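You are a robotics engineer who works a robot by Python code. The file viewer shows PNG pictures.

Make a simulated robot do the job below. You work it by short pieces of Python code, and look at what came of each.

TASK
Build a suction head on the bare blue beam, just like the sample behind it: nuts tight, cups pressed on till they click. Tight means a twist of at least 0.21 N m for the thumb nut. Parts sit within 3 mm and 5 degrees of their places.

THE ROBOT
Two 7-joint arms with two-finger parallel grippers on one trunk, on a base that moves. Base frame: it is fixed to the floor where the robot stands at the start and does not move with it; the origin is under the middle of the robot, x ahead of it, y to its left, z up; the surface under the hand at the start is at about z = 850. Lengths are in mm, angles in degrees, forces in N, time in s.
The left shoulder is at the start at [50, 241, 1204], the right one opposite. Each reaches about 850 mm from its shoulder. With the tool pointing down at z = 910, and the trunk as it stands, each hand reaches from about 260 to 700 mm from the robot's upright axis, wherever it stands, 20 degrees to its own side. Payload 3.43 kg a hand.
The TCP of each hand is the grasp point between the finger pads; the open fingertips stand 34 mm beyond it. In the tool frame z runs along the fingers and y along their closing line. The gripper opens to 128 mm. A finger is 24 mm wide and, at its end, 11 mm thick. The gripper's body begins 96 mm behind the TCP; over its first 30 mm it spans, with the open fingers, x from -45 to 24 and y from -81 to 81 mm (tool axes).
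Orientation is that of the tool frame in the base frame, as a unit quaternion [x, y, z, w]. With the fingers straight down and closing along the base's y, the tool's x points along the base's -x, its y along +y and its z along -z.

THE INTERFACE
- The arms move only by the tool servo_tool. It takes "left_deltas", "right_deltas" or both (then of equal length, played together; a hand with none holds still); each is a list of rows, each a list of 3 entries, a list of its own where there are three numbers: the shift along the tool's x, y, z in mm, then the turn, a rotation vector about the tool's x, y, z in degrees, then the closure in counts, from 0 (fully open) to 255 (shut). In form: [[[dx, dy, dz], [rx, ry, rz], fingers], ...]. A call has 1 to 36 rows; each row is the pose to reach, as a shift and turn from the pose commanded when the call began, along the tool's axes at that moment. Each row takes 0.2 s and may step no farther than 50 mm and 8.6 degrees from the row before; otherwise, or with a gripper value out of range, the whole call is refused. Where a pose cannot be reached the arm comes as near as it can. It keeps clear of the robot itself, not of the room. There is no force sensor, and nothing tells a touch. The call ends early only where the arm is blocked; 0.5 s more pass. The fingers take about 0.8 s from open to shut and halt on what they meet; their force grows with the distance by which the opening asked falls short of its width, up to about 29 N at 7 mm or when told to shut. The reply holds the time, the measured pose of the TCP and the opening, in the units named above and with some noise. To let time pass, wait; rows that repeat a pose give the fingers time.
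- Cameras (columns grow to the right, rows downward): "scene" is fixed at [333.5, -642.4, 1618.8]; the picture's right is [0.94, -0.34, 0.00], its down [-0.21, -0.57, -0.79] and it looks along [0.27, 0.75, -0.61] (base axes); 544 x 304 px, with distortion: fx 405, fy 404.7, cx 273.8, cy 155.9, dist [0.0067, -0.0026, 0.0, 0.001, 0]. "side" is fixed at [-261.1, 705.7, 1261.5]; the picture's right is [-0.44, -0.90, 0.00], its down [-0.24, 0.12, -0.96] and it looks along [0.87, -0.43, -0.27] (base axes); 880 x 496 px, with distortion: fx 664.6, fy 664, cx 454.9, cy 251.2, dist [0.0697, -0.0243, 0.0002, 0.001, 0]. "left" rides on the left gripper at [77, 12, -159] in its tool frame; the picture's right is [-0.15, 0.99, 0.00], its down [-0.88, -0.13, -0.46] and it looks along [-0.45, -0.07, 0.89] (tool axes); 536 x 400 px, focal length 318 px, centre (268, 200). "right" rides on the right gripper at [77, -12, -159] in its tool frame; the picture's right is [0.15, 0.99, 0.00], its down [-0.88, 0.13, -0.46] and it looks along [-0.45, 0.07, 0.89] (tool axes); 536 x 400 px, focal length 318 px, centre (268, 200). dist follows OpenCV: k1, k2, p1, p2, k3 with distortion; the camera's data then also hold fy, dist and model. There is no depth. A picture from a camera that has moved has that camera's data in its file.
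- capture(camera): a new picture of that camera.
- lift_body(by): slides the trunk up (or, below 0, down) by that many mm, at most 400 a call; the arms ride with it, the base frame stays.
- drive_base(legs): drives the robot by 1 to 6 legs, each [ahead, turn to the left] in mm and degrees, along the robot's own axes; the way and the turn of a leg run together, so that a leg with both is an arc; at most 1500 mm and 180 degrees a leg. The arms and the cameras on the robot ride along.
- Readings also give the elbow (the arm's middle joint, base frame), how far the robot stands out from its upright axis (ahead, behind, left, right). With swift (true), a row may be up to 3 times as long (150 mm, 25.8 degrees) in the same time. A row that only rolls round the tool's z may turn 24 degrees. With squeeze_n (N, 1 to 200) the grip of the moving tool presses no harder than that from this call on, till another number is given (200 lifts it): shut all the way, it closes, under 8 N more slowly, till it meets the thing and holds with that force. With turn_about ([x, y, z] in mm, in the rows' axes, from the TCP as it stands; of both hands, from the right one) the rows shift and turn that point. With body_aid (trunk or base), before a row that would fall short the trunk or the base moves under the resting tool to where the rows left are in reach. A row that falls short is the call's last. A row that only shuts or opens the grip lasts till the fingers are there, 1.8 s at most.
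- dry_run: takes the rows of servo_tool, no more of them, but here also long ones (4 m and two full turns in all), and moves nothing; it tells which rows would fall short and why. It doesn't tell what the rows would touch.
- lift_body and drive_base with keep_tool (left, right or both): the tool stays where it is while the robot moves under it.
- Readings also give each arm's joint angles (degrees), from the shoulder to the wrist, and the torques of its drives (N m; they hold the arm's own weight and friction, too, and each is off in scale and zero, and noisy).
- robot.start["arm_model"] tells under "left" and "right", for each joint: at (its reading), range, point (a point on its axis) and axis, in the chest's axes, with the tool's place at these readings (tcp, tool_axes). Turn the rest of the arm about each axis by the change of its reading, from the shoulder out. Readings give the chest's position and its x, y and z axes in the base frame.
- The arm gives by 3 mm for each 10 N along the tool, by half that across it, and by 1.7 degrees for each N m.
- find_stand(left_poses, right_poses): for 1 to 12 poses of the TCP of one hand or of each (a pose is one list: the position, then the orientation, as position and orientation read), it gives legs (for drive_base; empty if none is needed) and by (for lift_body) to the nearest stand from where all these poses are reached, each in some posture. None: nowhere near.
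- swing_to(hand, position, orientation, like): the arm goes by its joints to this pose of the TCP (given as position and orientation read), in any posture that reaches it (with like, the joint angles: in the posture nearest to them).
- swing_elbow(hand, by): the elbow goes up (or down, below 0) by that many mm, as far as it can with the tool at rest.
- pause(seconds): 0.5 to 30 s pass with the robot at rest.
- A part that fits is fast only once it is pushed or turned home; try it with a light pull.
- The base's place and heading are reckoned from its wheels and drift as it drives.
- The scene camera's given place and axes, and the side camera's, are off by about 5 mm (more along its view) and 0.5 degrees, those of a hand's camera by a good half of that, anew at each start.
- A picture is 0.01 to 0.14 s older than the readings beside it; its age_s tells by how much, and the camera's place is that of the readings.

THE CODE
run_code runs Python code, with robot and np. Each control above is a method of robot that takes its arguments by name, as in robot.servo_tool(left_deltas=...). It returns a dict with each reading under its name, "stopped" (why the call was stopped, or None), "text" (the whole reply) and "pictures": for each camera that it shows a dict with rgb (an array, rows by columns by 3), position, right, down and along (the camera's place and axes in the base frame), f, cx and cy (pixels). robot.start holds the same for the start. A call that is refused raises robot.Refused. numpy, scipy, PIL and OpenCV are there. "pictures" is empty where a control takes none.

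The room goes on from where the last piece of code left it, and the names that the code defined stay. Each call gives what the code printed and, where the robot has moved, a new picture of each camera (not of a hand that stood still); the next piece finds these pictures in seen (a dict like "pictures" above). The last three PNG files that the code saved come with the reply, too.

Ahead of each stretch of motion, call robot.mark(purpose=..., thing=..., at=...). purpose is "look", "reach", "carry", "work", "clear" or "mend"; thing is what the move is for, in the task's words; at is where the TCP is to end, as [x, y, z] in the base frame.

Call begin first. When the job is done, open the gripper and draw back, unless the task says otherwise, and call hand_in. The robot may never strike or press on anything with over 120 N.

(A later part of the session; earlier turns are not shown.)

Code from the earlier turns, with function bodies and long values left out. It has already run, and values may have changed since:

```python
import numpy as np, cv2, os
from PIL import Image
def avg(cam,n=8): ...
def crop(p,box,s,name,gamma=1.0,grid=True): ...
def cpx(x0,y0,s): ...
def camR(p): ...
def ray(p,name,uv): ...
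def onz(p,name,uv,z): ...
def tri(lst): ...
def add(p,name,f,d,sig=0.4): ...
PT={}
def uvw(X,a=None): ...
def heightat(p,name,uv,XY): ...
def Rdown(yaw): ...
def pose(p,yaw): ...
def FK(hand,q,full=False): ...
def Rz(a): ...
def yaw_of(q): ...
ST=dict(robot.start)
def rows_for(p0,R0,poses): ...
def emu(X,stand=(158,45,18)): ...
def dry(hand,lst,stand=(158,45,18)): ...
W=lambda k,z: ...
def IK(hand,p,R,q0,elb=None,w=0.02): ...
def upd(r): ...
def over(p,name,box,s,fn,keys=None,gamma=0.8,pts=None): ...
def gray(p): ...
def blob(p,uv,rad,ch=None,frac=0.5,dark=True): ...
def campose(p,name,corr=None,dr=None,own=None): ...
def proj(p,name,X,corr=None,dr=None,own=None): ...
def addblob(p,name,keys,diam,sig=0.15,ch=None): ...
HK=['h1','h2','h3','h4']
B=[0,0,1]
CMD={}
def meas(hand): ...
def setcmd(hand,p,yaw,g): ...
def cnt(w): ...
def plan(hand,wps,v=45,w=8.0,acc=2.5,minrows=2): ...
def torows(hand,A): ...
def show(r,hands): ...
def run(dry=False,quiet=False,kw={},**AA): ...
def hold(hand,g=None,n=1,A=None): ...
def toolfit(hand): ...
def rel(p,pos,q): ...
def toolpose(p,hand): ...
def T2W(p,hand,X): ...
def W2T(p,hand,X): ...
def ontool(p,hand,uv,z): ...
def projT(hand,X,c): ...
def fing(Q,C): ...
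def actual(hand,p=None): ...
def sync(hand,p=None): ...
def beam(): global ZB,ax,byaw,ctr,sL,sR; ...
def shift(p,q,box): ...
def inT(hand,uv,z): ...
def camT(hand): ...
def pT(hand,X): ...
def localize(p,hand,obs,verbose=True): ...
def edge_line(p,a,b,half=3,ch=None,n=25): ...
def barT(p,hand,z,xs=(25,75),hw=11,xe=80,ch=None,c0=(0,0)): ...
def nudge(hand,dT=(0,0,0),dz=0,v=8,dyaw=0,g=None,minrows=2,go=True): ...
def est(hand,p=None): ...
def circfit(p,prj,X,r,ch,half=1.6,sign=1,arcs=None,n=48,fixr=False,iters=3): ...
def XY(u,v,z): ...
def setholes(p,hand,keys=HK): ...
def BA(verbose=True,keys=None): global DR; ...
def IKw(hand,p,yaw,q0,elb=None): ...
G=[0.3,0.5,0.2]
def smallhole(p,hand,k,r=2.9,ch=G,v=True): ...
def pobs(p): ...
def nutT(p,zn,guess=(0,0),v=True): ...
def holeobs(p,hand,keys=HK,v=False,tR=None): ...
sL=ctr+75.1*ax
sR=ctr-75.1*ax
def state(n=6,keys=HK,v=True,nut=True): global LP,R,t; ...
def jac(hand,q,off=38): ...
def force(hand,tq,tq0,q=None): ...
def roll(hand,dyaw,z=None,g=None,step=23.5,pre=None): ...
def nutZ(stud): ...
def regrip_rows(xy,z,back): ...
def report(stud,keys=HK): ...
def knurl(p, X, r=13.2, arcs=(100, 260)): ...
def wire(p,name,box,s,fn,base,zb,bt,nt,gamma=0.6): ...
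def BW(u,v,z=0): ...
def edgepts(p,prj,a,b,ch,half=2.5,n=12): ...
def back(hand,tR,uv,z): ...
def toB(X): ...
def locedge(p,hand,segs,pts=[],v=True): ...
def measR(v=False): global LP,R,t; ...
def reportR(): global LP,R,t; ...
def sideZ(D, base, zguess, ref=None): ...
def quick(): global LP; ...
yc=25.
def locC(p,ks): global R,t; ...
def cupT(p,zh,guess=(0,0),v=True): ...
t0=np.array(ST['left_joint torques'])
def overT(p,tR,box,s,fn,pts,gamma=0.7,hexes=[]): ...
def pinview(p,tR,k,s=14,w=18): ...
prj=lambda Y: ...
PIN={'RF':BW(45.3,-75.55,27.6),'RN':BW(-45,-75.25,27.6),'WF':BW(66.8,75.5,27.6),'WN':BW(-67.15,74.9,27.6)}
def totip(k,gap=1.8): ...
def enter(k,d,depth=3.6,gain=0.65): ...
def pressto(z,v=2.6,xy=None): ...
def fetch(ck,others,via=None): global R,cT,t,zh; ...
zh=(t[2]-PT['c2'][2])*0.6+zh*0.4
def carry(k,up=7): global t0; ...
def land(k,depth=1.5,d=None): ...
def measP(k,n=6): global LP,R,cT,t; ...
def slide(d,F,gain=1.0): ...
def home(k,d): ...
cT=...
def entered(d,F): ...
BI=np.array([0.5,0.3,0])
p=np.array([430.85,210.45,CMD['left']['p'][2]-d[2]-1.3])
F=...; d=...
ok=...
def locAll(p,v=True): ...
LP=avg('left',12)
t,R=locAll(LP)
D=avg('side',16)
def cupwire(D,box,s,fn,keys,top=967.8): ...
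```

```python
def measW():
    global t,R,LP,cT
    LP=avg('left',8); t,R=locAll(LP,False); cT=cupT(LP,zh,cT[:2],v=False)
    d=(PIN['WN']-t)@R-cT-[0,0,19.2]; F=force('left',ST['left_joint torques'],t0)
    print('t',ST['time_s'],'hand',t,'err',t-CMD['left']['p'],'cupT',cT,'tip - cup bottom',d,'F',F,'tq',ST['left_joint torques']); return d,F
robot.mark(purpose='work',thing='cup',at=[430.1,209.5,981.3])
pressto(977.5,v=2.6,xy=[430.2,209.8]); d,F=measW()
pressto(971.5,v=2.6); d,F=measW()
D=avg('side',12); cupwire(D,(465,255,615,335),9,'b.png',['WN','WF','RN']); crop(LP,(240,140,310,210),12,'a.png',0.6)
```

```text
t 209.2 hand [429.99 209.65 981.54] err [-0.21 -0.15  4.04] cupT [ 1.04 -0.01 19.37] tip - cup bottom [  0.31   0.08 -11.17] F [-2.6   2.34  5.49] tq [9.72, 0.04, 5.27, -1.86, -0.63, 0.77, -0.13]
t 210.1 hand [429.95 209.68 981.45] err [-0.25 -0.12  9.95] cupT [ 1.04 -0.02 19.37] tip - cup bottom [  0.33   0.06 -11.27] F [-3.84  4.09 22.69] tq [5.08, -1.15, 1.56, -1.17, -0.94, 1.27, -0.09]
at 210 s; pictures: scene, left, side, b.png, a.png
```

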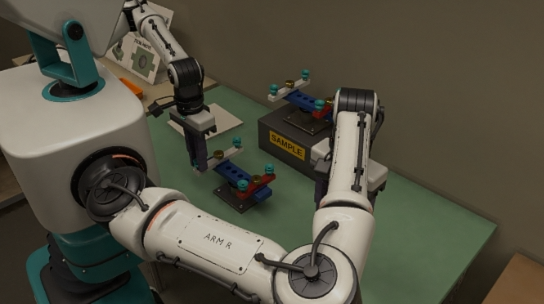

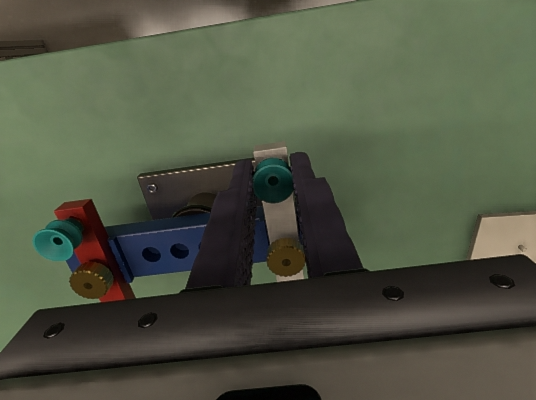

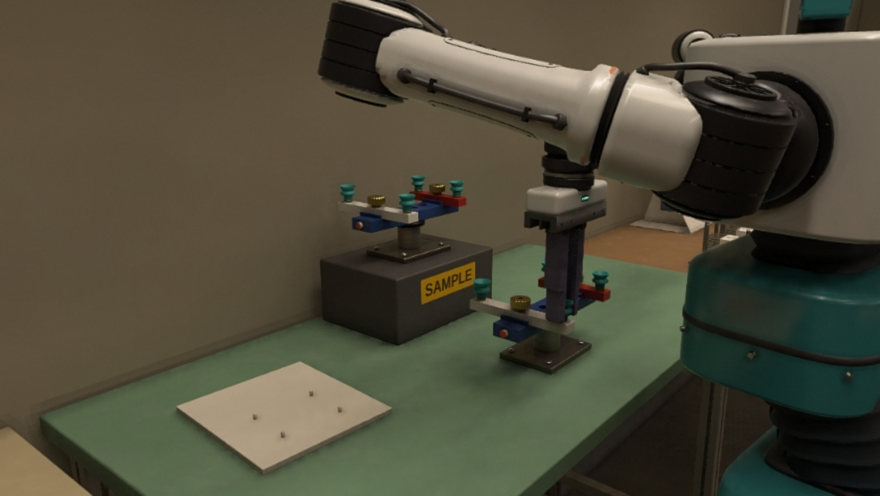

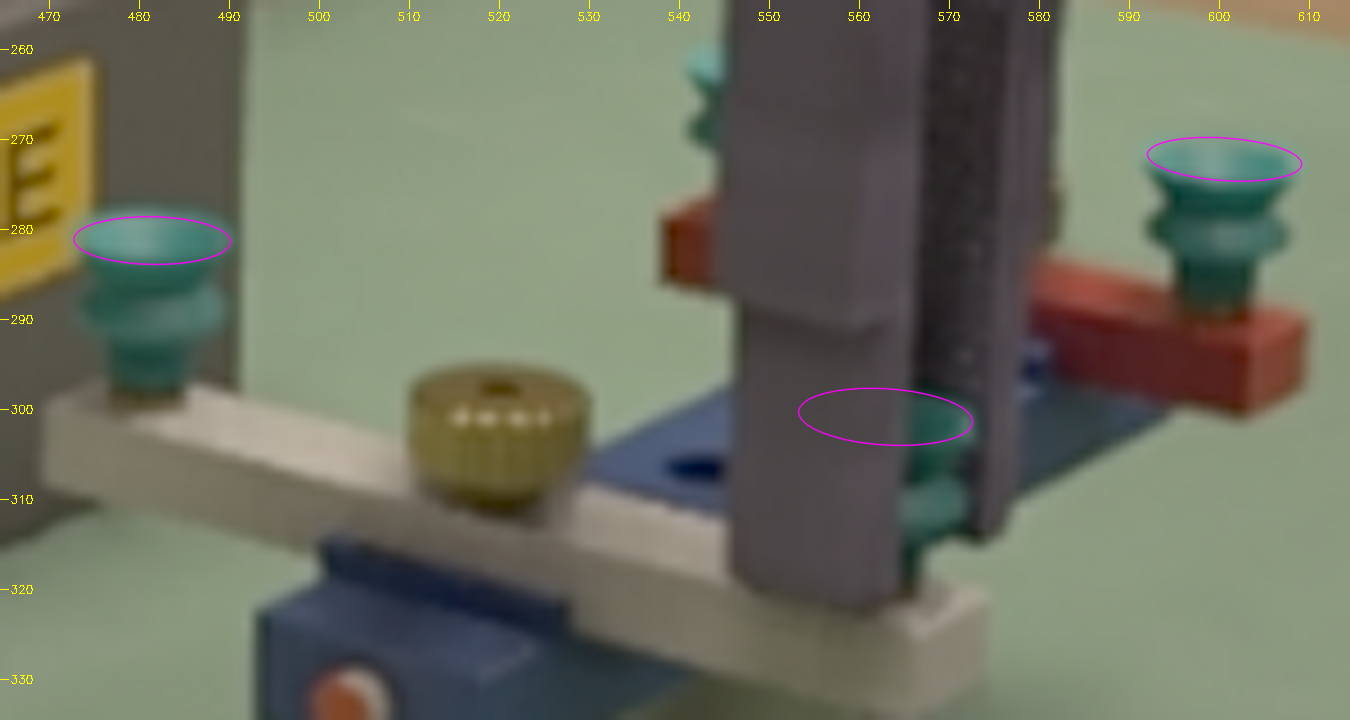

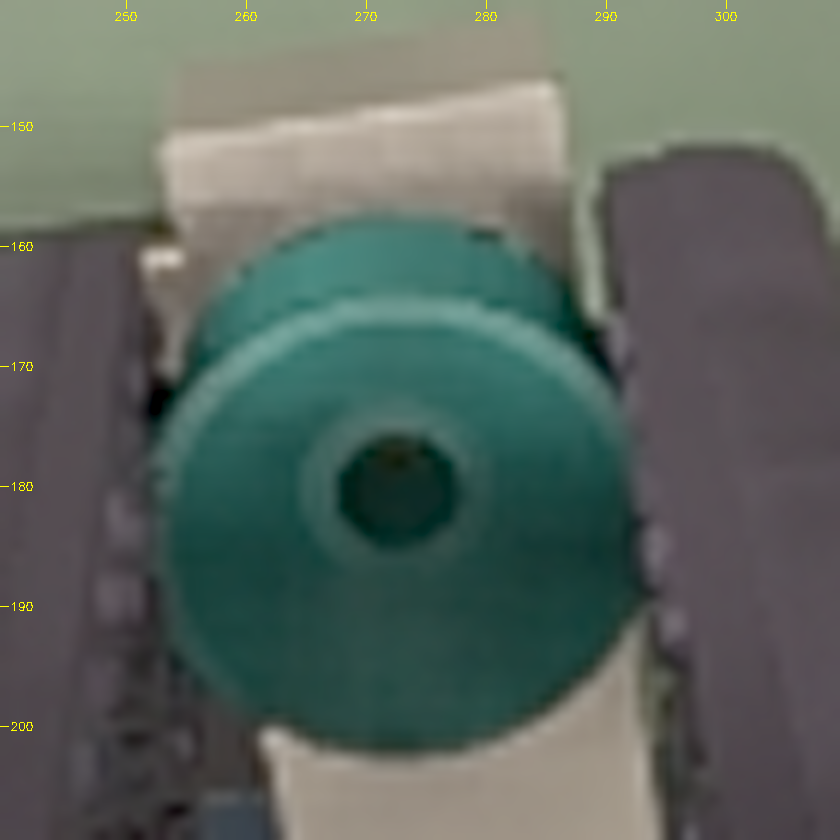

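```python
pressto(980.2,v=5); d,F=measW()
for i in range(4):
    if d[2]>-10.8 or F[2]<-12.5: break
    c=CMD['left']; run(left=np.array([[*(c['p']+[0,0,0.9]),yc,255]]),quiet=True); d,F=measW()
```

```text
t 210.9 hand [430.05 209.74 981.37] err [-0.15 -0.06  1.17] cupT [ 1.04 -0.02 19.37] tip - cup bottom [  0.42   0.07 -11.34] F [-1.87  1.49  0.61] tq [10.95, 0.18, 6.25, -1.67, -0.56, 0.48, -0.14]
t 211.2 hand [430.04 209.72 981.42] err [-0.16 -0.08  0.32] cupT [ 1.03 -0.05 19.37] tip - cup bottom [  0.4    0.11 -11.29] F [-0.84  1.02 -3.43] tq [12.08, -0.16, 6.94, -1.54, -0.32, 0.28, -0.07]
t 211.5 hand [430.03 209.73 981.44] err [-0.17 -0.07 -0.56] cupT [ 1.02 -0.04 19.37] tip - cup bottom [  0.4    0.08 -11.27] F [-0.91  0.66 -6.21] tq [12.82, 0.34, 7.56, -1.83, -0.31, 0.21, -0.07]
t 211.8 hand [430.06 209.74 981.43] err [-0.14 -0.06 -1.47] cupT [ 1.02 -0.03 19.37] tip - cup bottom [  0.41   0.09 -11.29] F [-0.89  0.44 -9.16] tq [13.63, 0.64, 8.28, -1.86, -0.35, 0.16, -0.07]
t 212.4 hand [430.09 209.44 984.29] err [-0.11 -0.36  0.49] cupT [ 1.02 -0.05 19.37] tip - cup bottom [ 0.35  0.36 -8.43] F [-1.37  0.3  -4.09] tq [12.4, 0.51, 6.94, -2.13, -0.37, 0.16, -0.12]
at 212 s; pictures: scene, side
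```

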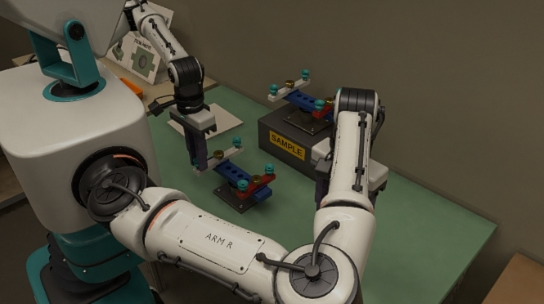

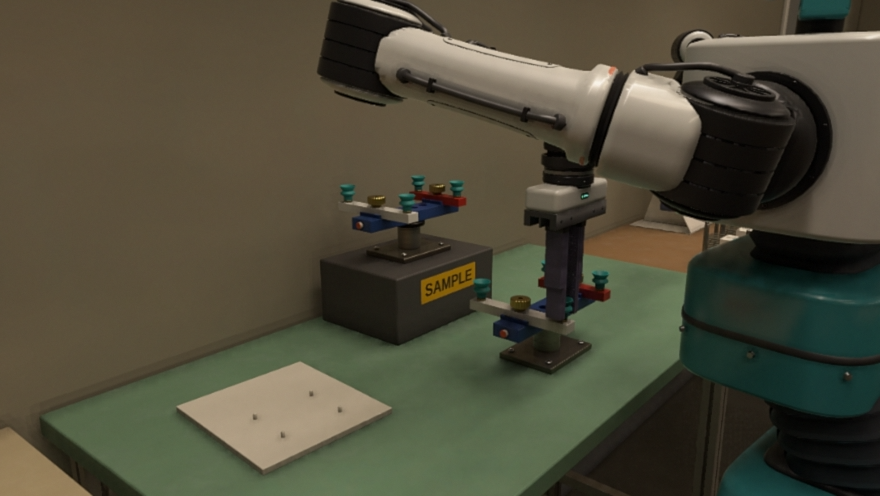

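```python
robot.mark(purpose='mend',thing='cup',at=[430.1,209.6,981.4])
pressto(974.0,v=3); d,F=measW()
assert d[2]<-10.9
pressto(979.0,v=4); d,F=measW()
```

```text
t 213.5 hand [430.06 209.77 981.32] err [-0.14 -0.03  7.32] cupT [ 1.04 -0.02 19.37] tip - cup bottom [  0.43   0.07 -11.4 ] F [-2.96  2.14 18.2 ] tq [6.97, -0.78, 1.82, -1.05, -0.79, 0.77, -0.05]
t 214.2 hand [430.02 209.73 981.44] err [-0.18 -0.07  2.44] cupT [ 1.03 -0.03 19.37] tip - cup bottom [  0.4    0.08 -11.27] F [-0.56  2.53  4.78] tq [9.76, -1.16, 5.15, -0.94, -0.18, 0.65, -0.02]
at 214 s; pictures: scene, side
```

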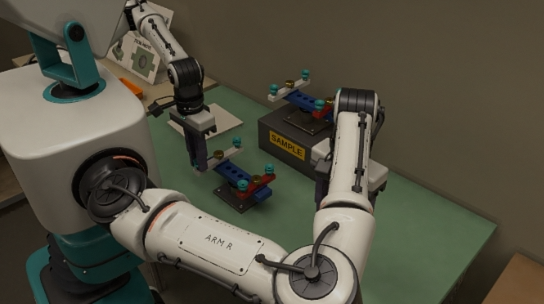

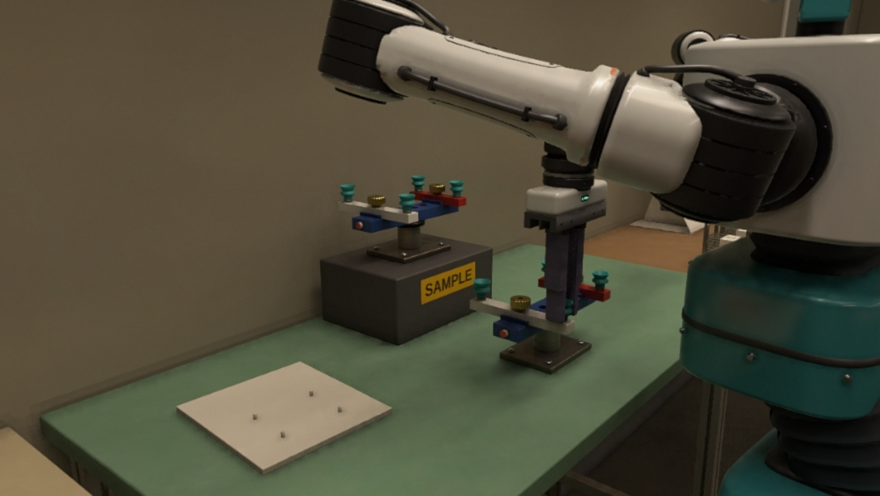

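```python
end=XY(490,90,1110)
robot.mark(purpose='clear',thing='suction head',at=list(map(float,end)))
c=dict(CMD['left']); A0=hold('left',cnt(40)); CMD['left']['g']=cnt(40); p0=c['p']
A=plan('left',[(p0+[0,0,35],yc,None),(XY(483,40,1070),yc,cnt(90)),(end,yc,0)],v=35,acc=3)
CMD['left']=c
r=run(left=np.vstack([A0,A]))
LF=avg('left',12); DF=avg('side',20); CF=avg('scene',12)
cupwire(DF,(462,250,622,345),8,'b.png',['WN','WF','RN','RF'])
crop(LF,(0,40,300,240),4,'a.png',0.8)
a=crop(DF,(325,165,485,245),7,None,0.6); b=crop(DF,(462,250,622,345),7,None,0.6)
Image.fromarray(np.vstack([a,b])).save('c.png')
```

```text
left t 216.9 pos [ 404.3  290.5 1110.1] err [-1.05  0.86  0.1 ] yaw 24.96 tilt [ 0.02 -0.11] grip 125.5 
  q [119.3, 46.1, -90.7, 127.0, 118.5, -93.8, 88.7] tq [9.56, -1.97, 5.06, -3.01, 0.03, -0.17, -0.06] chest z 1203.3
at 217 s; pictures: scene, left, side, b.png, a.png, c.png
```

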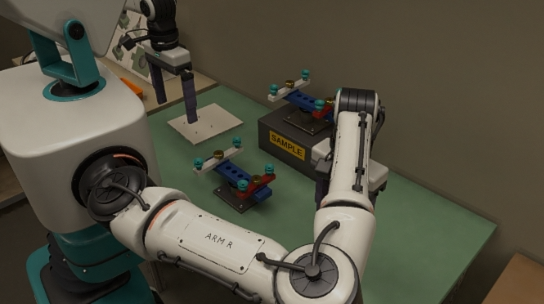

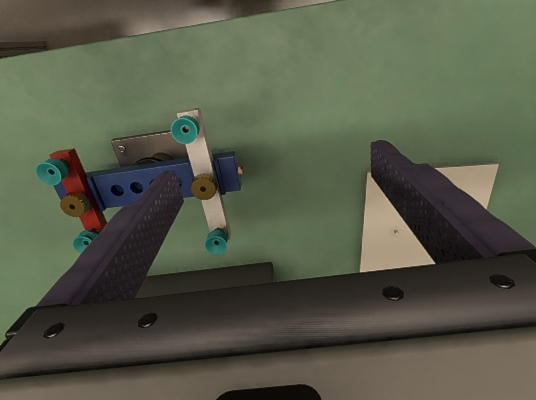

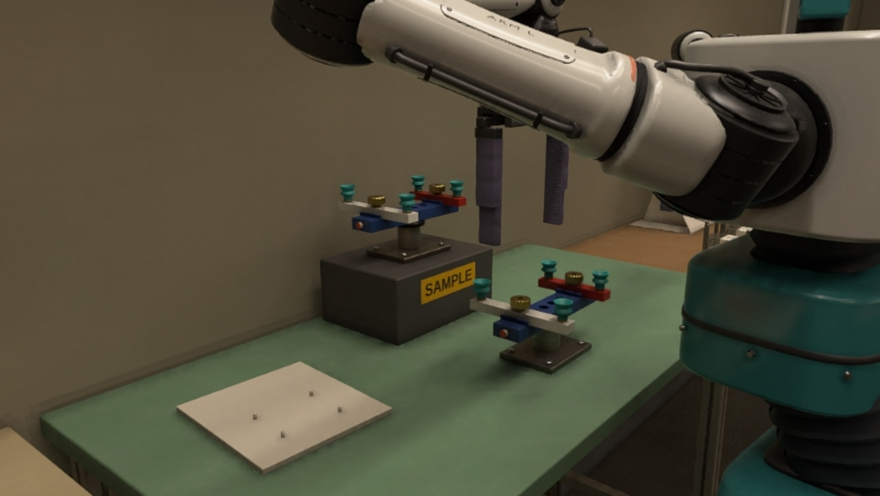

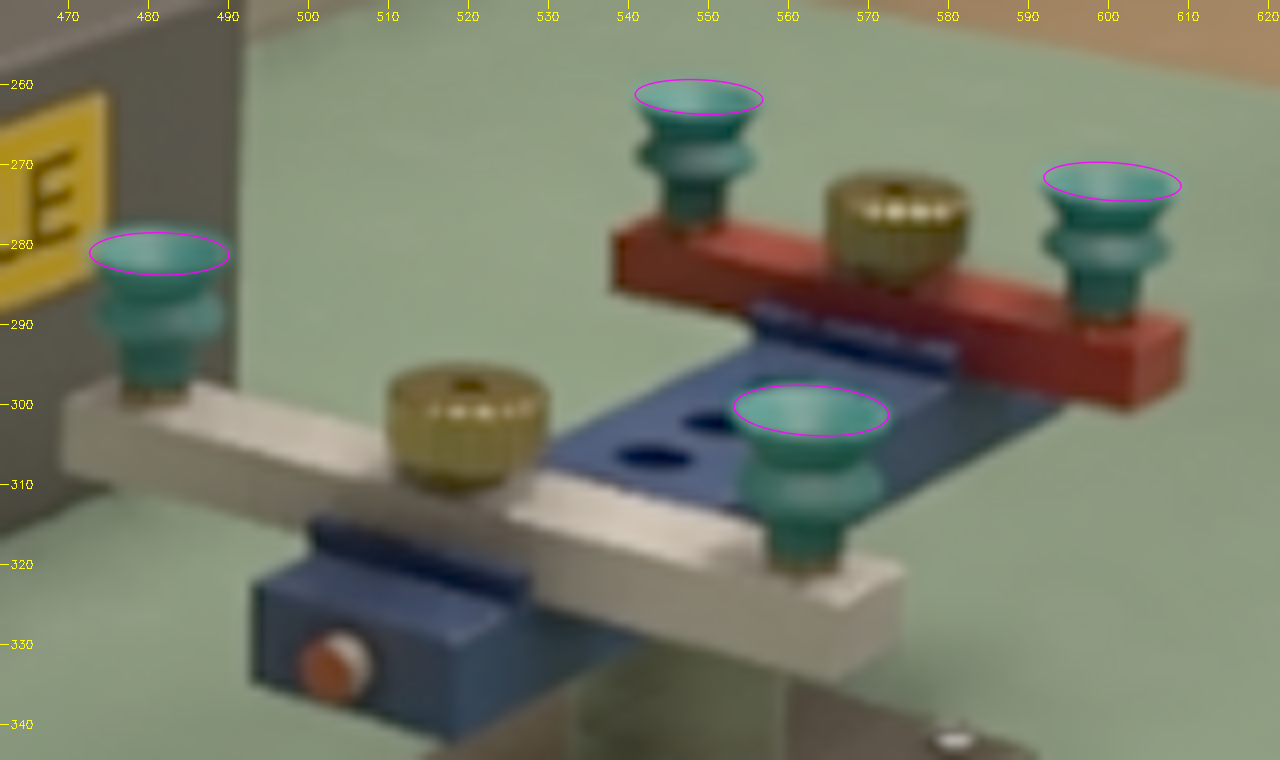

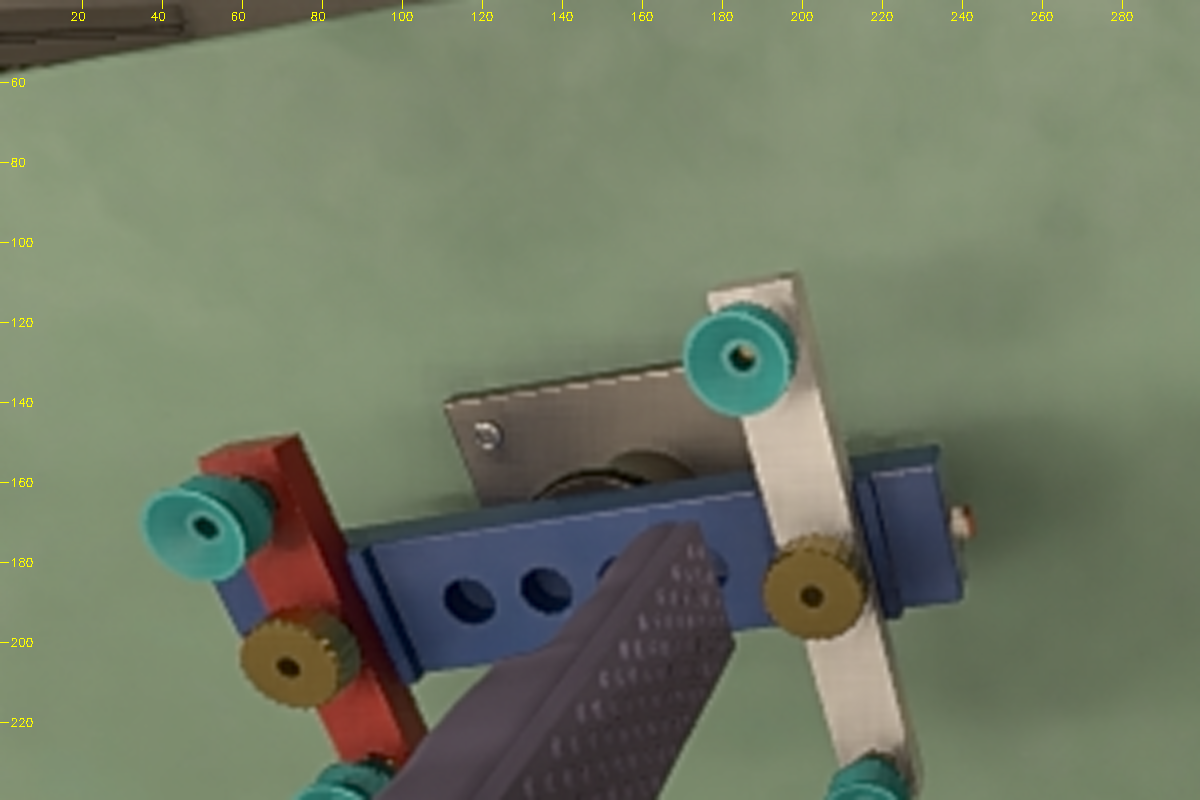

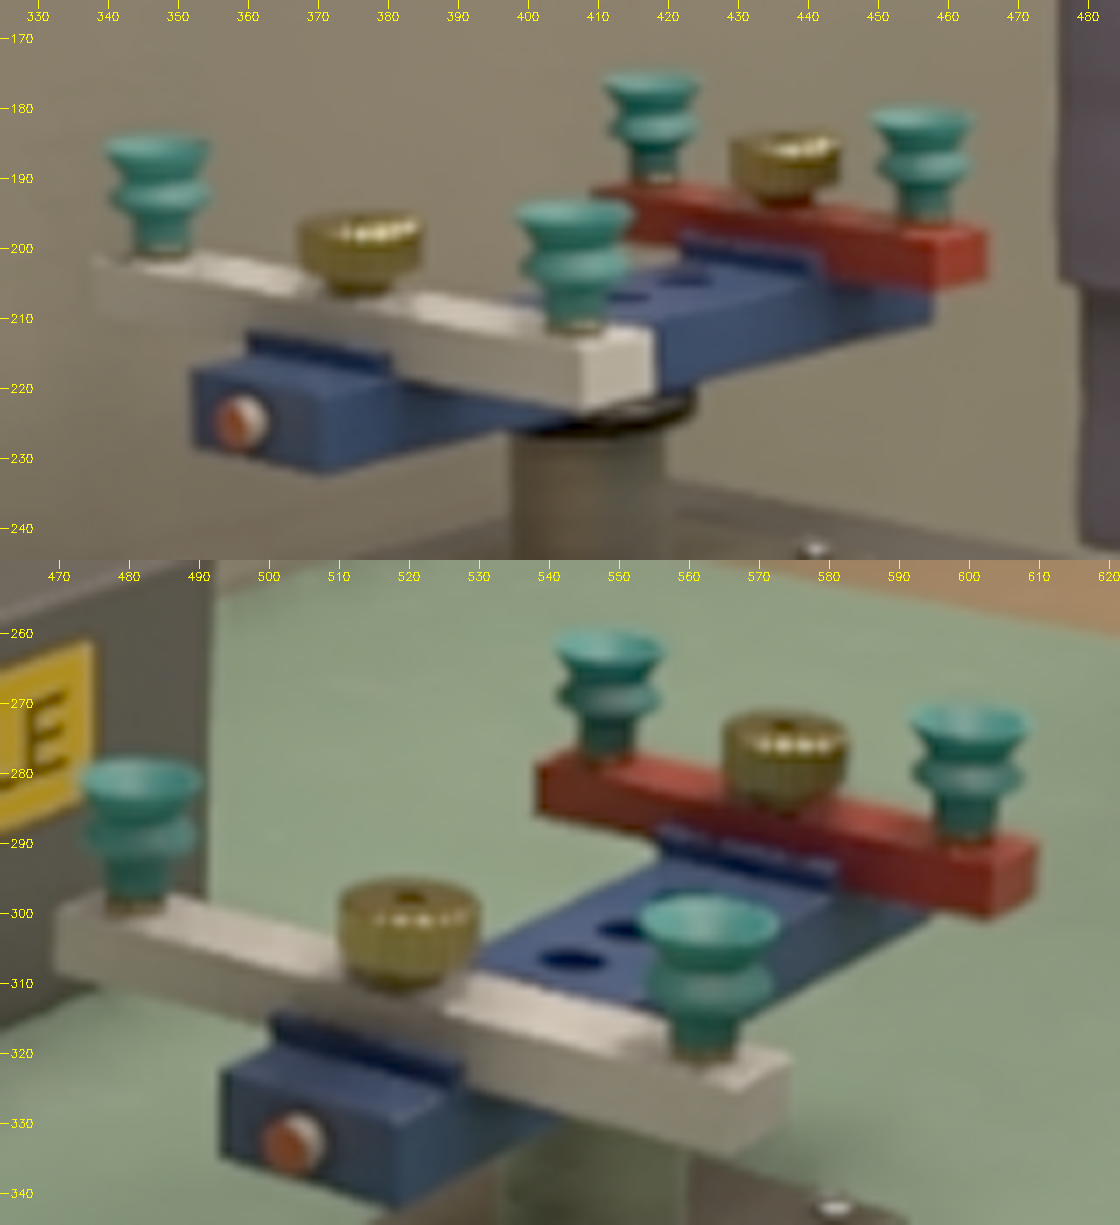

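```python
fs=sorted(os.listdir('pics'),key=lambda f:os.path.getmtime('pics/'+f)); print(len(fs),fs[-40:])
t,R=locAll(LF); prj=lambda Y:pT('left',(np.array(Y)-t)@R)
seat={'RF':(0.43,0.07),'RN':(1.0,-0.1),'WF':(0.49,-0.27),'WN':(0.41,0.08)}
for k in('WN','WF','RN'):
    xy=(PIN[k]-Rdown(yc).apply([*seat[k],0]))[:2]; X0=np.r_[xy,962.0]
    X,rr,e=circfit(LF,prj,X0,3.2,G,half=2); X,rr,e=circfit(LF,prj,X,3.2,G,half=1.3)
    a=R@inT('left',prj(X),0)+t; b=R@inT('left',prj(X),50)+t; dd=b-a; s=np.dot(xy-a[:2],dd[:2])/np.dot(dd[:2],dd[:2])
    print(k,X-X0,round(rr,2),round(e,2),'z on axis',(a+s*dd)[2],'slope',np.linalg.norm(dd[:2])/abs(dd[2]))
ims=[]
for k in('WF','WN','RF','RN'):
    uv=np.round(proj(DF,'side',np.r_[PIN[k][:2],954])).astype(int); box=(uv[0]-14,uv[1]-18,uv[0]+14,uv[1]+18); a=crop(DF,box,13,None,0.6)
    for z,r_ in((967.8,12.6),(942.8,7.2),(954.3,12)):
        Q=[proj(DF,'side',np.r_[PIN[k][:2]+r_*np.array([np.cos(q),np.sin(q)]),z]) for q in np.linspace(0,2*np.pi,41)]
        Q=[(int((q[0]-box[0]+.5)*13*16),int((q[1]-box[1]+.5)*13*16)) for q in Q]
        for i in range(0,40,2): cv2.line(a,Q[i],Q[i+1],(255,0,255),1,cv2.LINE_AA,4)
    ims.append(a)
Image.fromarray(np.hstack(ims)).save('a.png')
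```

```text
2820 ['1241_left.json', '393_side.json', '866_side.json', '831_left.png', '266_side.png', '995_side.png', '576_left.json', '841_scene.json', '1144_left.json', '607_side.json', '960_left.json', '719_side.png', '732_side.png', '631_left.png', '1260_scene.json', '886_side.png', '1050_scene.png', '077_left.json', '1165_left.png', '1155_scene.json', '031_right.json', '1309_side.png', '847_left.json', '956_left.json', '542_side.png', '932_side.json', '1225_left.png', '923_side.png', '1191_left.png', '1158_left.json', '1199_left.json', '1003_side.png', '1060_left.json', '749_side.json', '445_scene.png', '1159_left.png', '588_left.json', '501_left.png', '928_side.png', '924_side.png']
h3 7.600053640629977 0.11854116213400205
h4 7.560386038757331 0.12294109142619612
nut 3.1291366215807908 0.10169805750223515
nut 3.162645020162797 0.08433945377209756
loc [ 404.23  290.34 1110.53] yaw 24.96 tilt [-0.06 -0.17] d [ 0.9  -0.77  0.51 -0.03 -0.04  0.07] res [0.07 0.05 0.09 0.13]
WN [-0.08 -0.09  0.  ] 3.03 0.32 z on axis 961.9293684792507 slope 0.3715462855611163
WF [ 0.59 -0.09  0.  ] 3.03 0.11 z on axis 962.8177805665182 slope 0.7184486662727787
RN [-0.07 -0.37  0.  ] 3.01 0.18 z on axis 962.2502222762304 slope 0.840843520465009
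at 217 s; pictures: a.png
```

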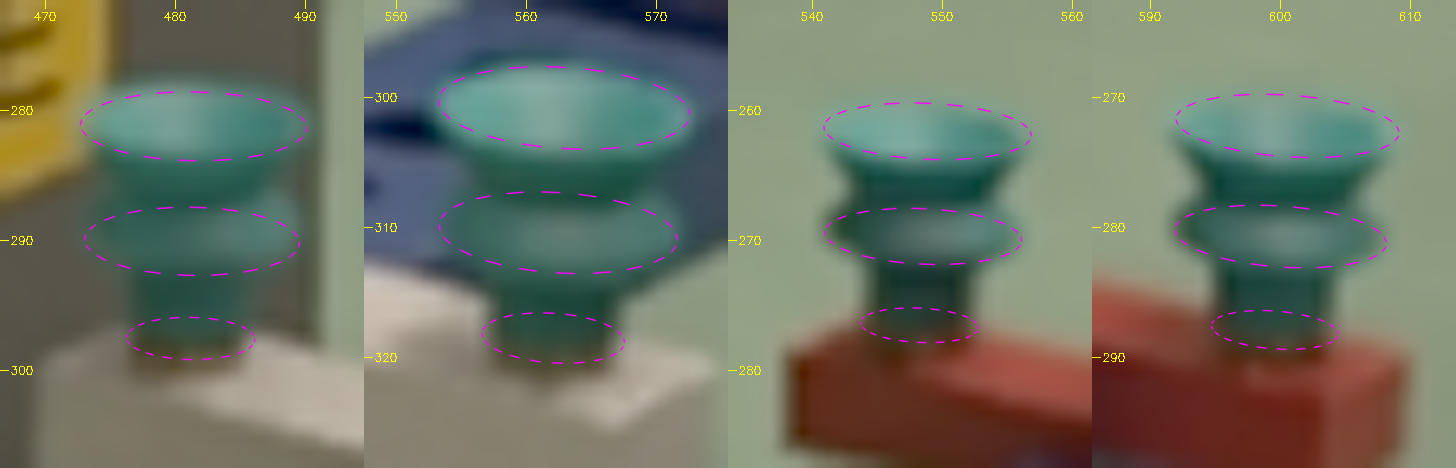

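```python
print(CMD['left'], PIN)
print(ST.keys() if hasattr(ST,'keys') else ST)
cupwire(avg('side',20),(462,250,622,345),8,'b.png',['WN','WF','RN','RF'])
```

```text
{'p': array([ 405.35,  289.64, 1110.  ]), 'yaw': 25.0, 'g': 3.552713678800501e-15} {'RF': array([594.14, 120.29, 954.14]), 'RN': array([512.16,  82.44, 954.14]), 'WF': array([549.87, 266.3 , 954.14]), 'WN': array([428.69, 209.21, 954.14])}
dict_keys(['stopped', 'text', 'time_s', 'left_position', 'left_orientation', 'left_grip_width', 'left_joint angles', 'left_joint torques', 'left_elbow', 'right_position', 'right_orientation', 'right_grip_width', 'right_joint angles', 'right_joint torques', 'right_elbow', 'trunk travel left (down, up)', 'robot x, y, heading', 'stands out', 'chest position', 'chest axes', 'pictures', 'arm_model', "right joints allow a turn about the tool's z of", "left joints allow a turn about the tool's z of"])
at 217 s; pictures: b.png
```

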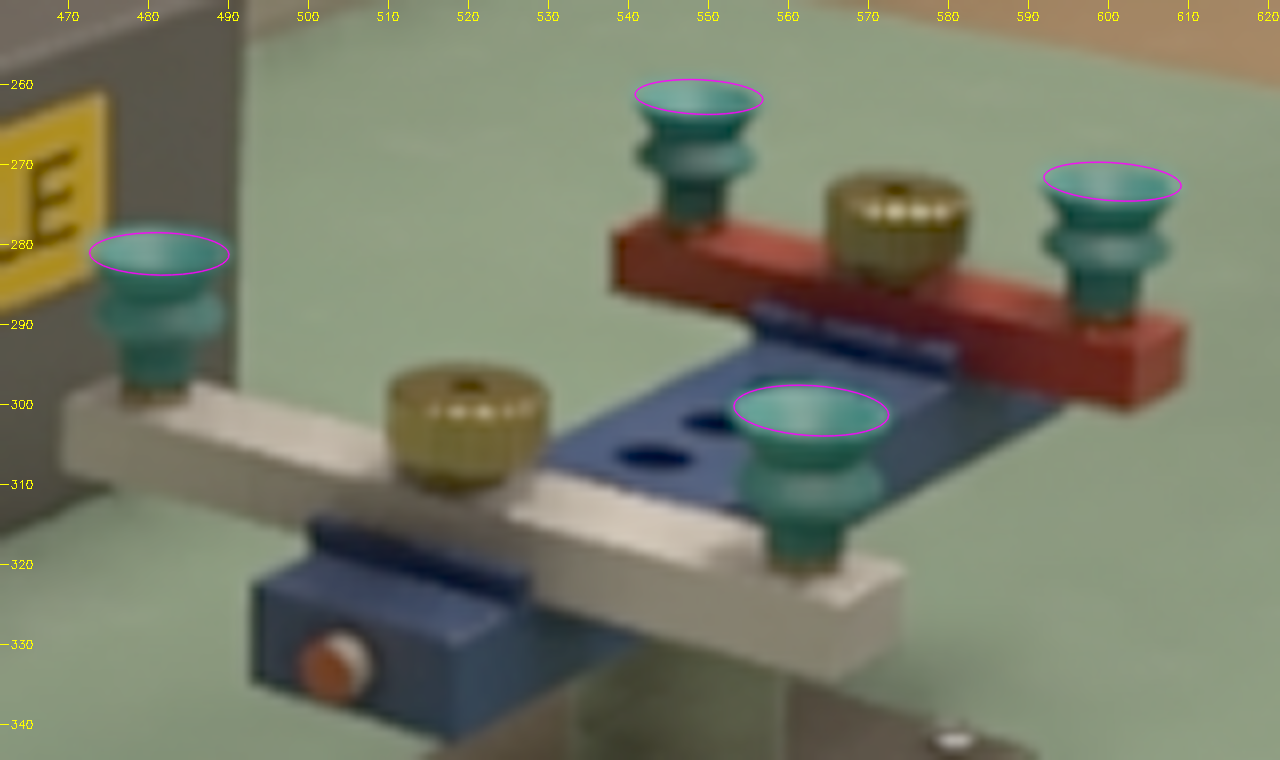

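```python
robot.mark(purpose="mend", thing="far cup on the white bar", at=[550.0,266.5,995.0])
A=plan('left',[(np.array([530,270,1050.]),25,230),(np.array([549.9,266.6,1012.]),25,250)],v=40)
r=run(left=A)
t0=np.array(ST['left_joint torques'])
LP=avg('left',6)
from PIL import Image
Image.fromarray(np.clip(LP['rgb'],0,255).astype(np.uint8)).resize((1072,800),Image.BICUBIC).save('a.png')
cupwire(avg('side',10),(442,210,602,345),8,'b.png',['WN','WF','RN','RF'])
print(ST['left_position'],ST['left_grip_width'],t0)
try:
    t,R=locAll(LP); print(t)
except Exception as e: print(e)
```

```text
left t 219.2 pos [ 550.3  266.3 1013.4] err [ 0.4 -0.3  1.4] yaw 24.96 tilt [-0.25  0.06] grip 8.2 
  q [105.4, 27.0, -100.7, 100.0, 103.0, -84.3, 77.9] tq [13.36, -0.12, 6.44, -1.76, -0.03, -0.04, -0.12] chest z 1202.6  
[550.3, 266.3, 1013.4] 8.2 [13.36 -0.12  6.44 -1.76 -0.03 -0.04 -0.12]
h3 7.712670558831194 0.07842523386497163
h4 7.732700904295144 0.0704925066183197
nut 3.214933716335599 0.06290298846382651
nut 3.2512943805278542 0.06380135467715799
loc [ 549.58  265.01 1013.55] yaw 24.97 tilt [-0.23 -0.09] d [ 0.86 -0.99  0.44  0.   -0.04  0.05] res [0.04 0.05 0.13 0.07]
[ 549.58  265.01 1013.55]
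at 219 s; pictures: scene, left, side, a.png, b.png
```

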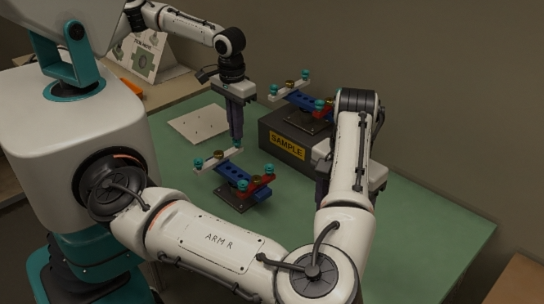

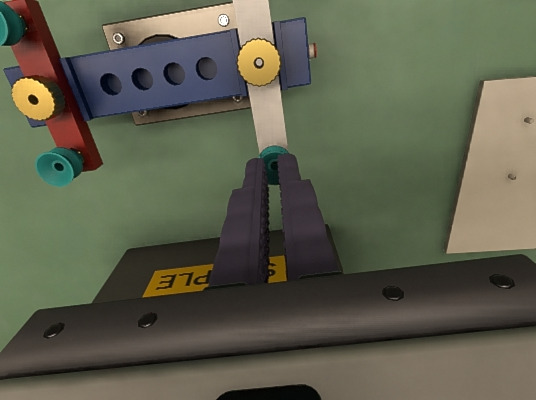

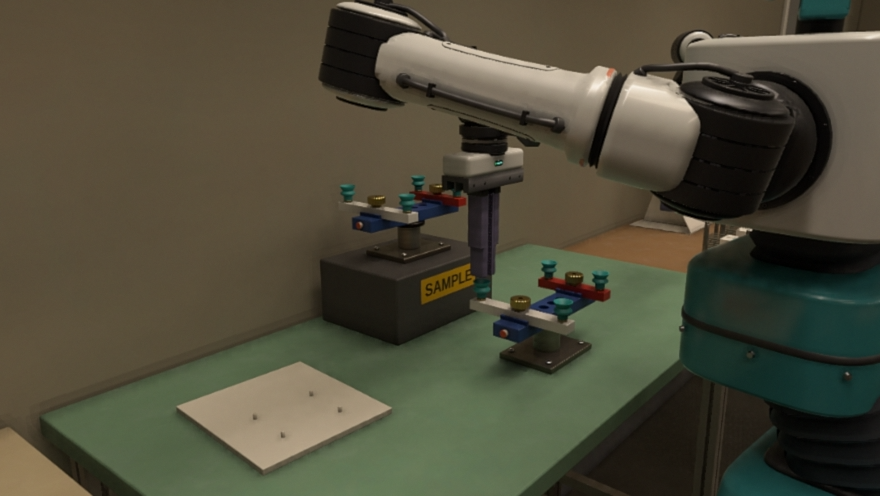

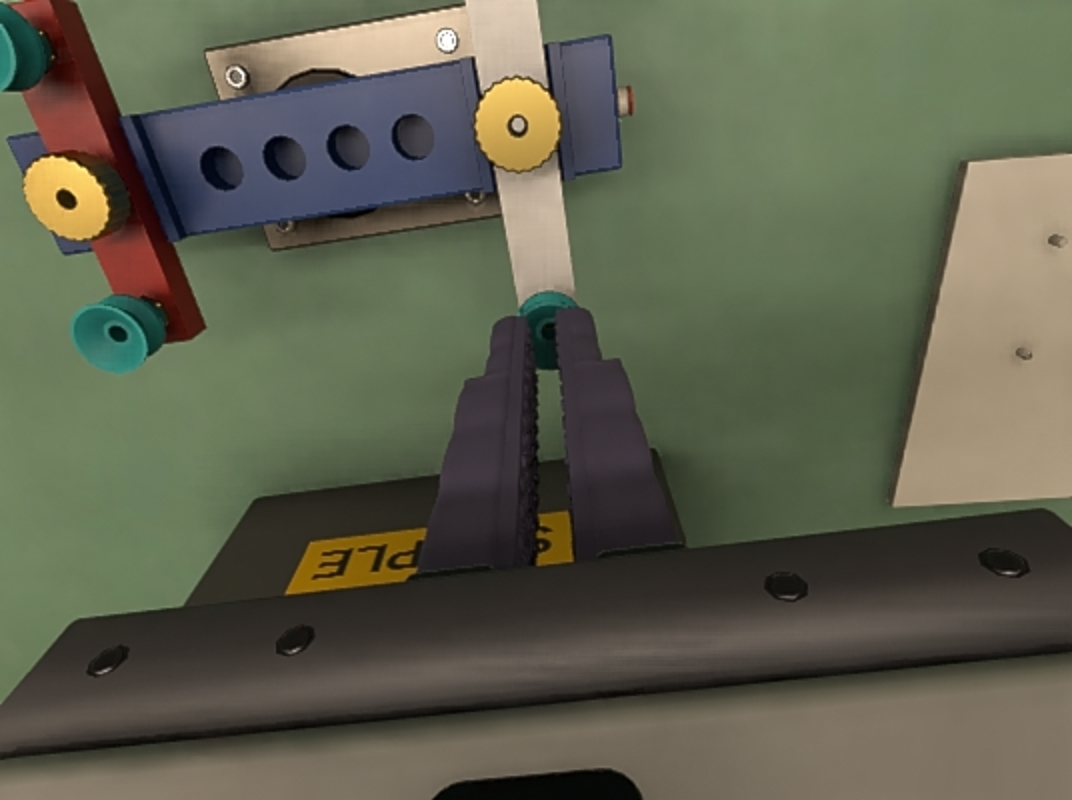

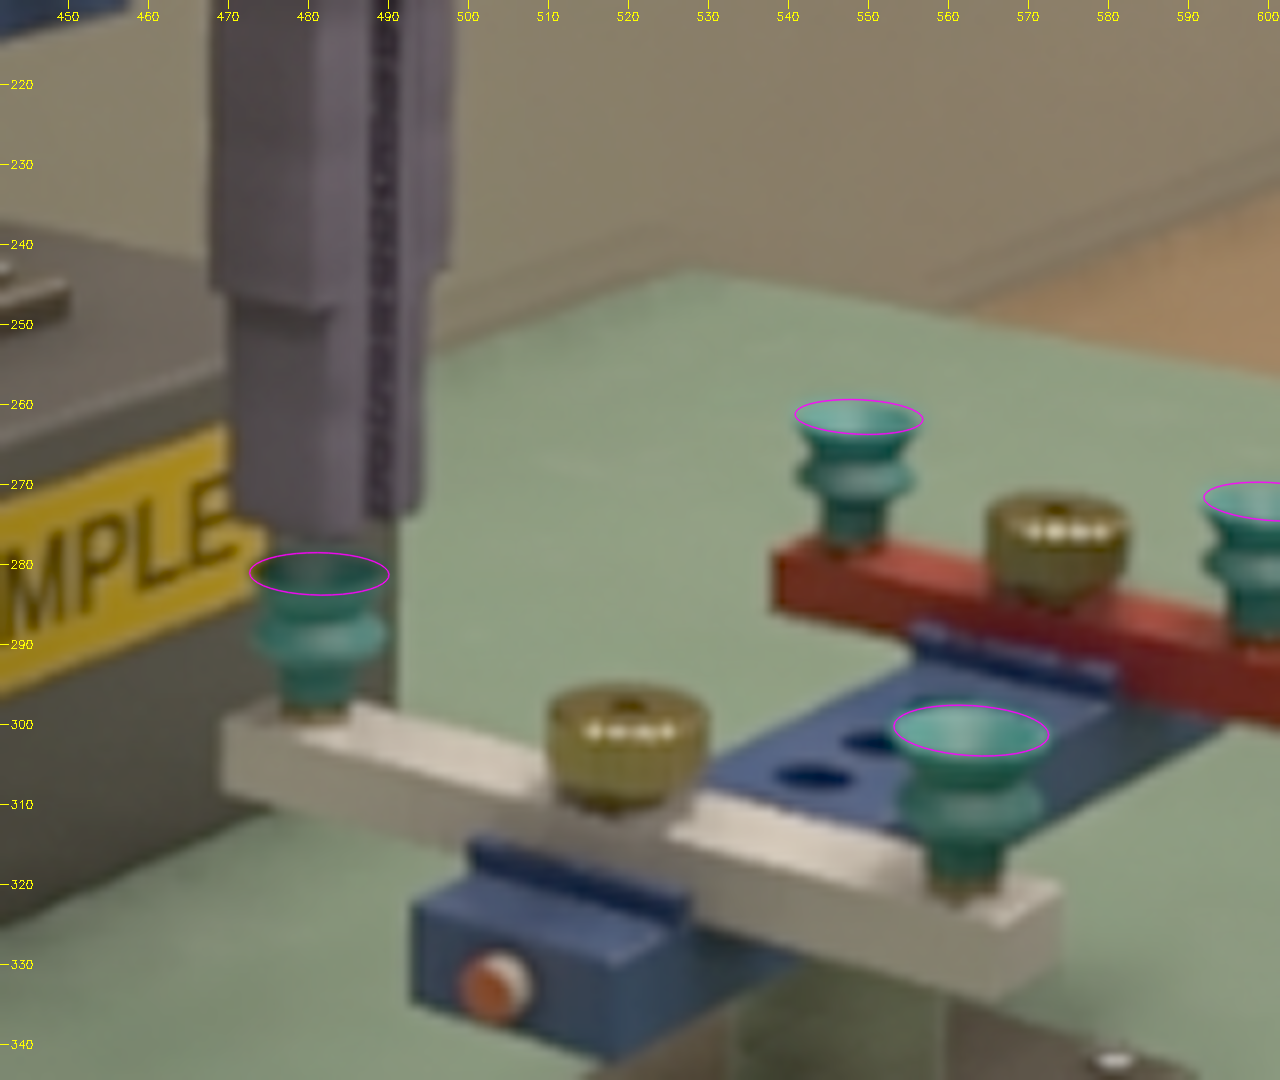

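```python
robot.mark(purpose="mend", thing="far cup on the white bar (press home)", at=[550.2,266.8,1002.0])
A=plan('left',[(np.array([550.2,267.5,1005.]),25,None),(np.array([550.2,267.5,996.]),25,None)],v=3.5,acc=1.2)
r=run(left=A)
print('F',force('left',ST['left_joint torques'],t0))
LP=avg('left',6)
t,R=locAll(LP); print(t, t-CMD['left']['p'])
cupwire(avg('side',10),(442,240,602,345),8,'b.png',['WN','WF','RN','RF'])
```

```text
left t 220.7 pos [ 549.8  267.1 1003.5] err [-0.4 -0.4  7.5] yaw 25.07 tilt [-0.14  0.09] grip 2.3 
  q [104.1, 27.2, -101.2, 100.1, 101.7, -83.4, 77.8] tq [7.66, -1.68, 2.98, -1.21, -0.35, 0.95, -0.11] chest z 1203.3  
F [-3.04  2.48 15.25]
h3 7.716847869751159 0.07500415441319397
h4 7.714079111182612 0.06936288860967663
nut 3.1959281877691246 0.06838128380436206
nut 3.289278572323783 0.07571825886155857
loc [ 549.77  267.04 1003.43] yaw 25.02 tilt [-0.11  0.07] d [ 1.53 -1.14 -0.38  0.02 -0.06  0.11] res [0.07 0.05 0.16 0.1 ]
[ 549.77  267.04 1003.43] [-0.43 -0.46  7.43]
at 221 s; pictures: scene, left, side, b.png
```

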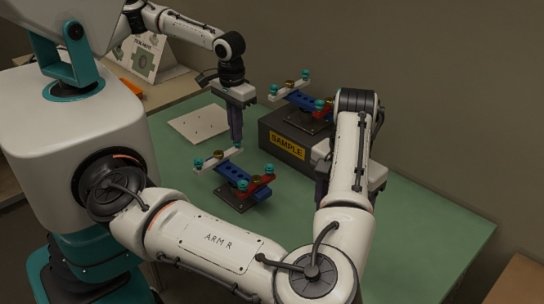

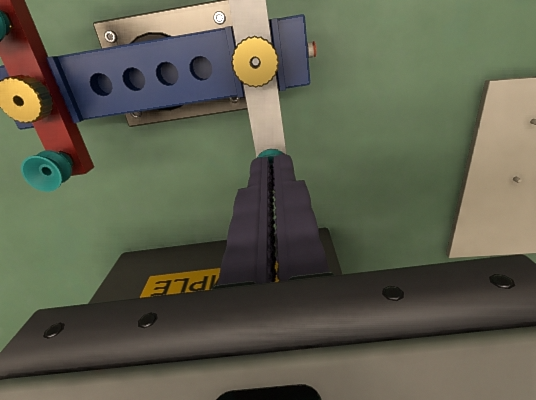

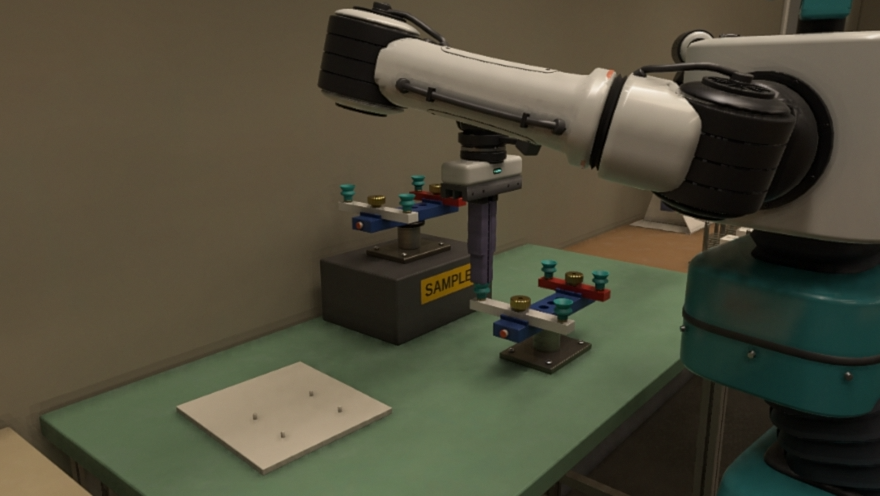

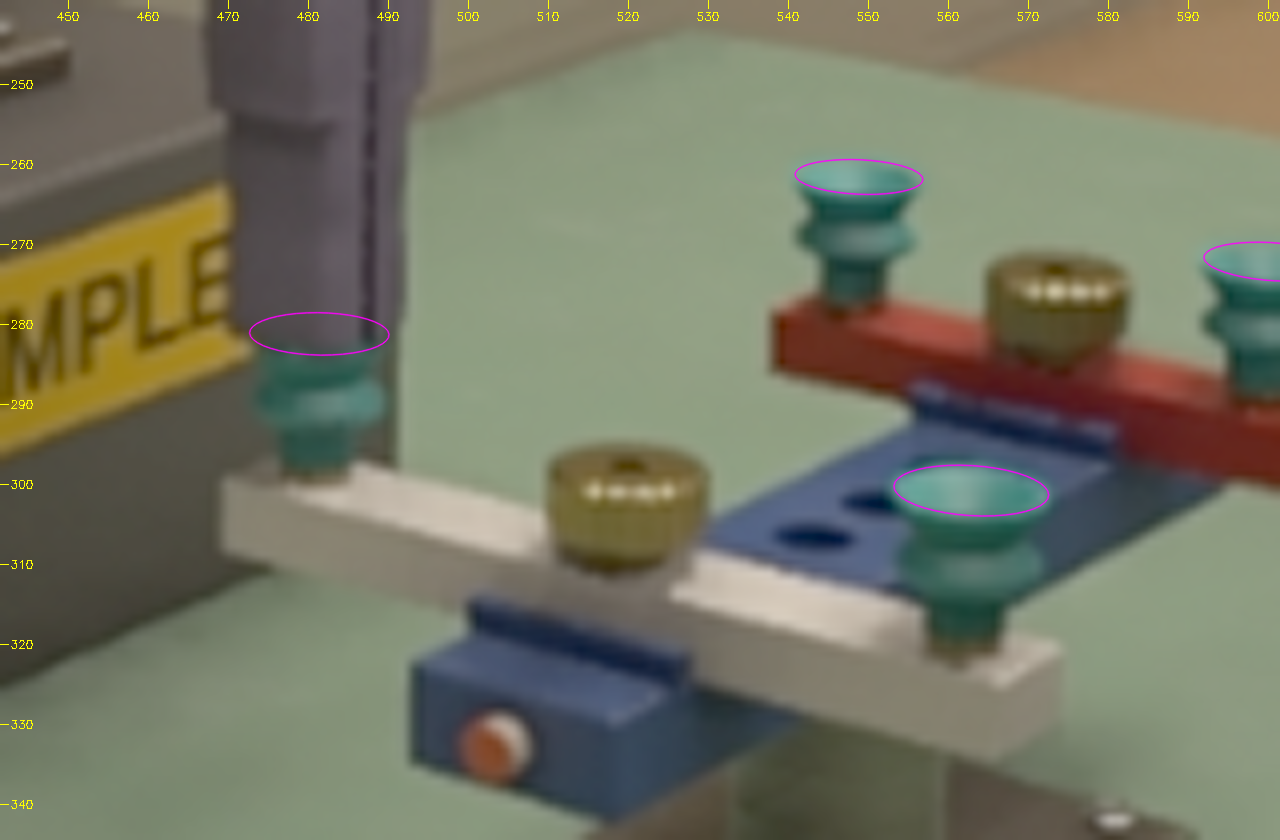

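```python
S1=avg('side',20)
r=pressto(993.5)
print('F',force('left',ST['left_joint torques'],t0),ST['left_position'])
LP=avg('left',6)
t,R=locAll(LP); print(t, t-CMD['left']['p'])
S2=avg('side',20)
for S in (S1,S2):
    im=S['rgb'].astype(float)
    print(np.round((im[284:303,479:483,1]-im[284:303,479:483,0]).mean(1)))
cupwire(S2,(442,240,602,345),8,'b.png',['WN','WF','RN','RF'])
```

```text
F [-5.35  3.57 18.96] [549.8, 267.1, 1003.5]
h3 7.744311039394523 0.06978235920591444
h4 7.710876754369311 0.07840224806184863
nut 3.2041446546442853 0.07958298171545057
nut 3.2886219183557603 0.0745750579944191
loc [ 549.81  267.02 1003.46] yaw 25.04 tilt [-0.18  0.13] d [ 1.47 -1.15 -0.38  0.02 -0.06  0.12] res [0.06 0.05 0.13 0.1 ]
[ 549.81  267.02 1003.46] [-0.39 -0.48  9.96]
[ 15.  25.  30.  30.  29.  29.  31.  30.  29.  25.  22.  23.  23.  20.  10.  -2.  -9. -12. -10.]
[ 15.  25.  30.  30.  29.  30.  31.  30.  28.  24.  22.  23.  24.  20.  10.  -2. -10. -12. -10.]
at 222 s; pictures: scene, side, b.png
```

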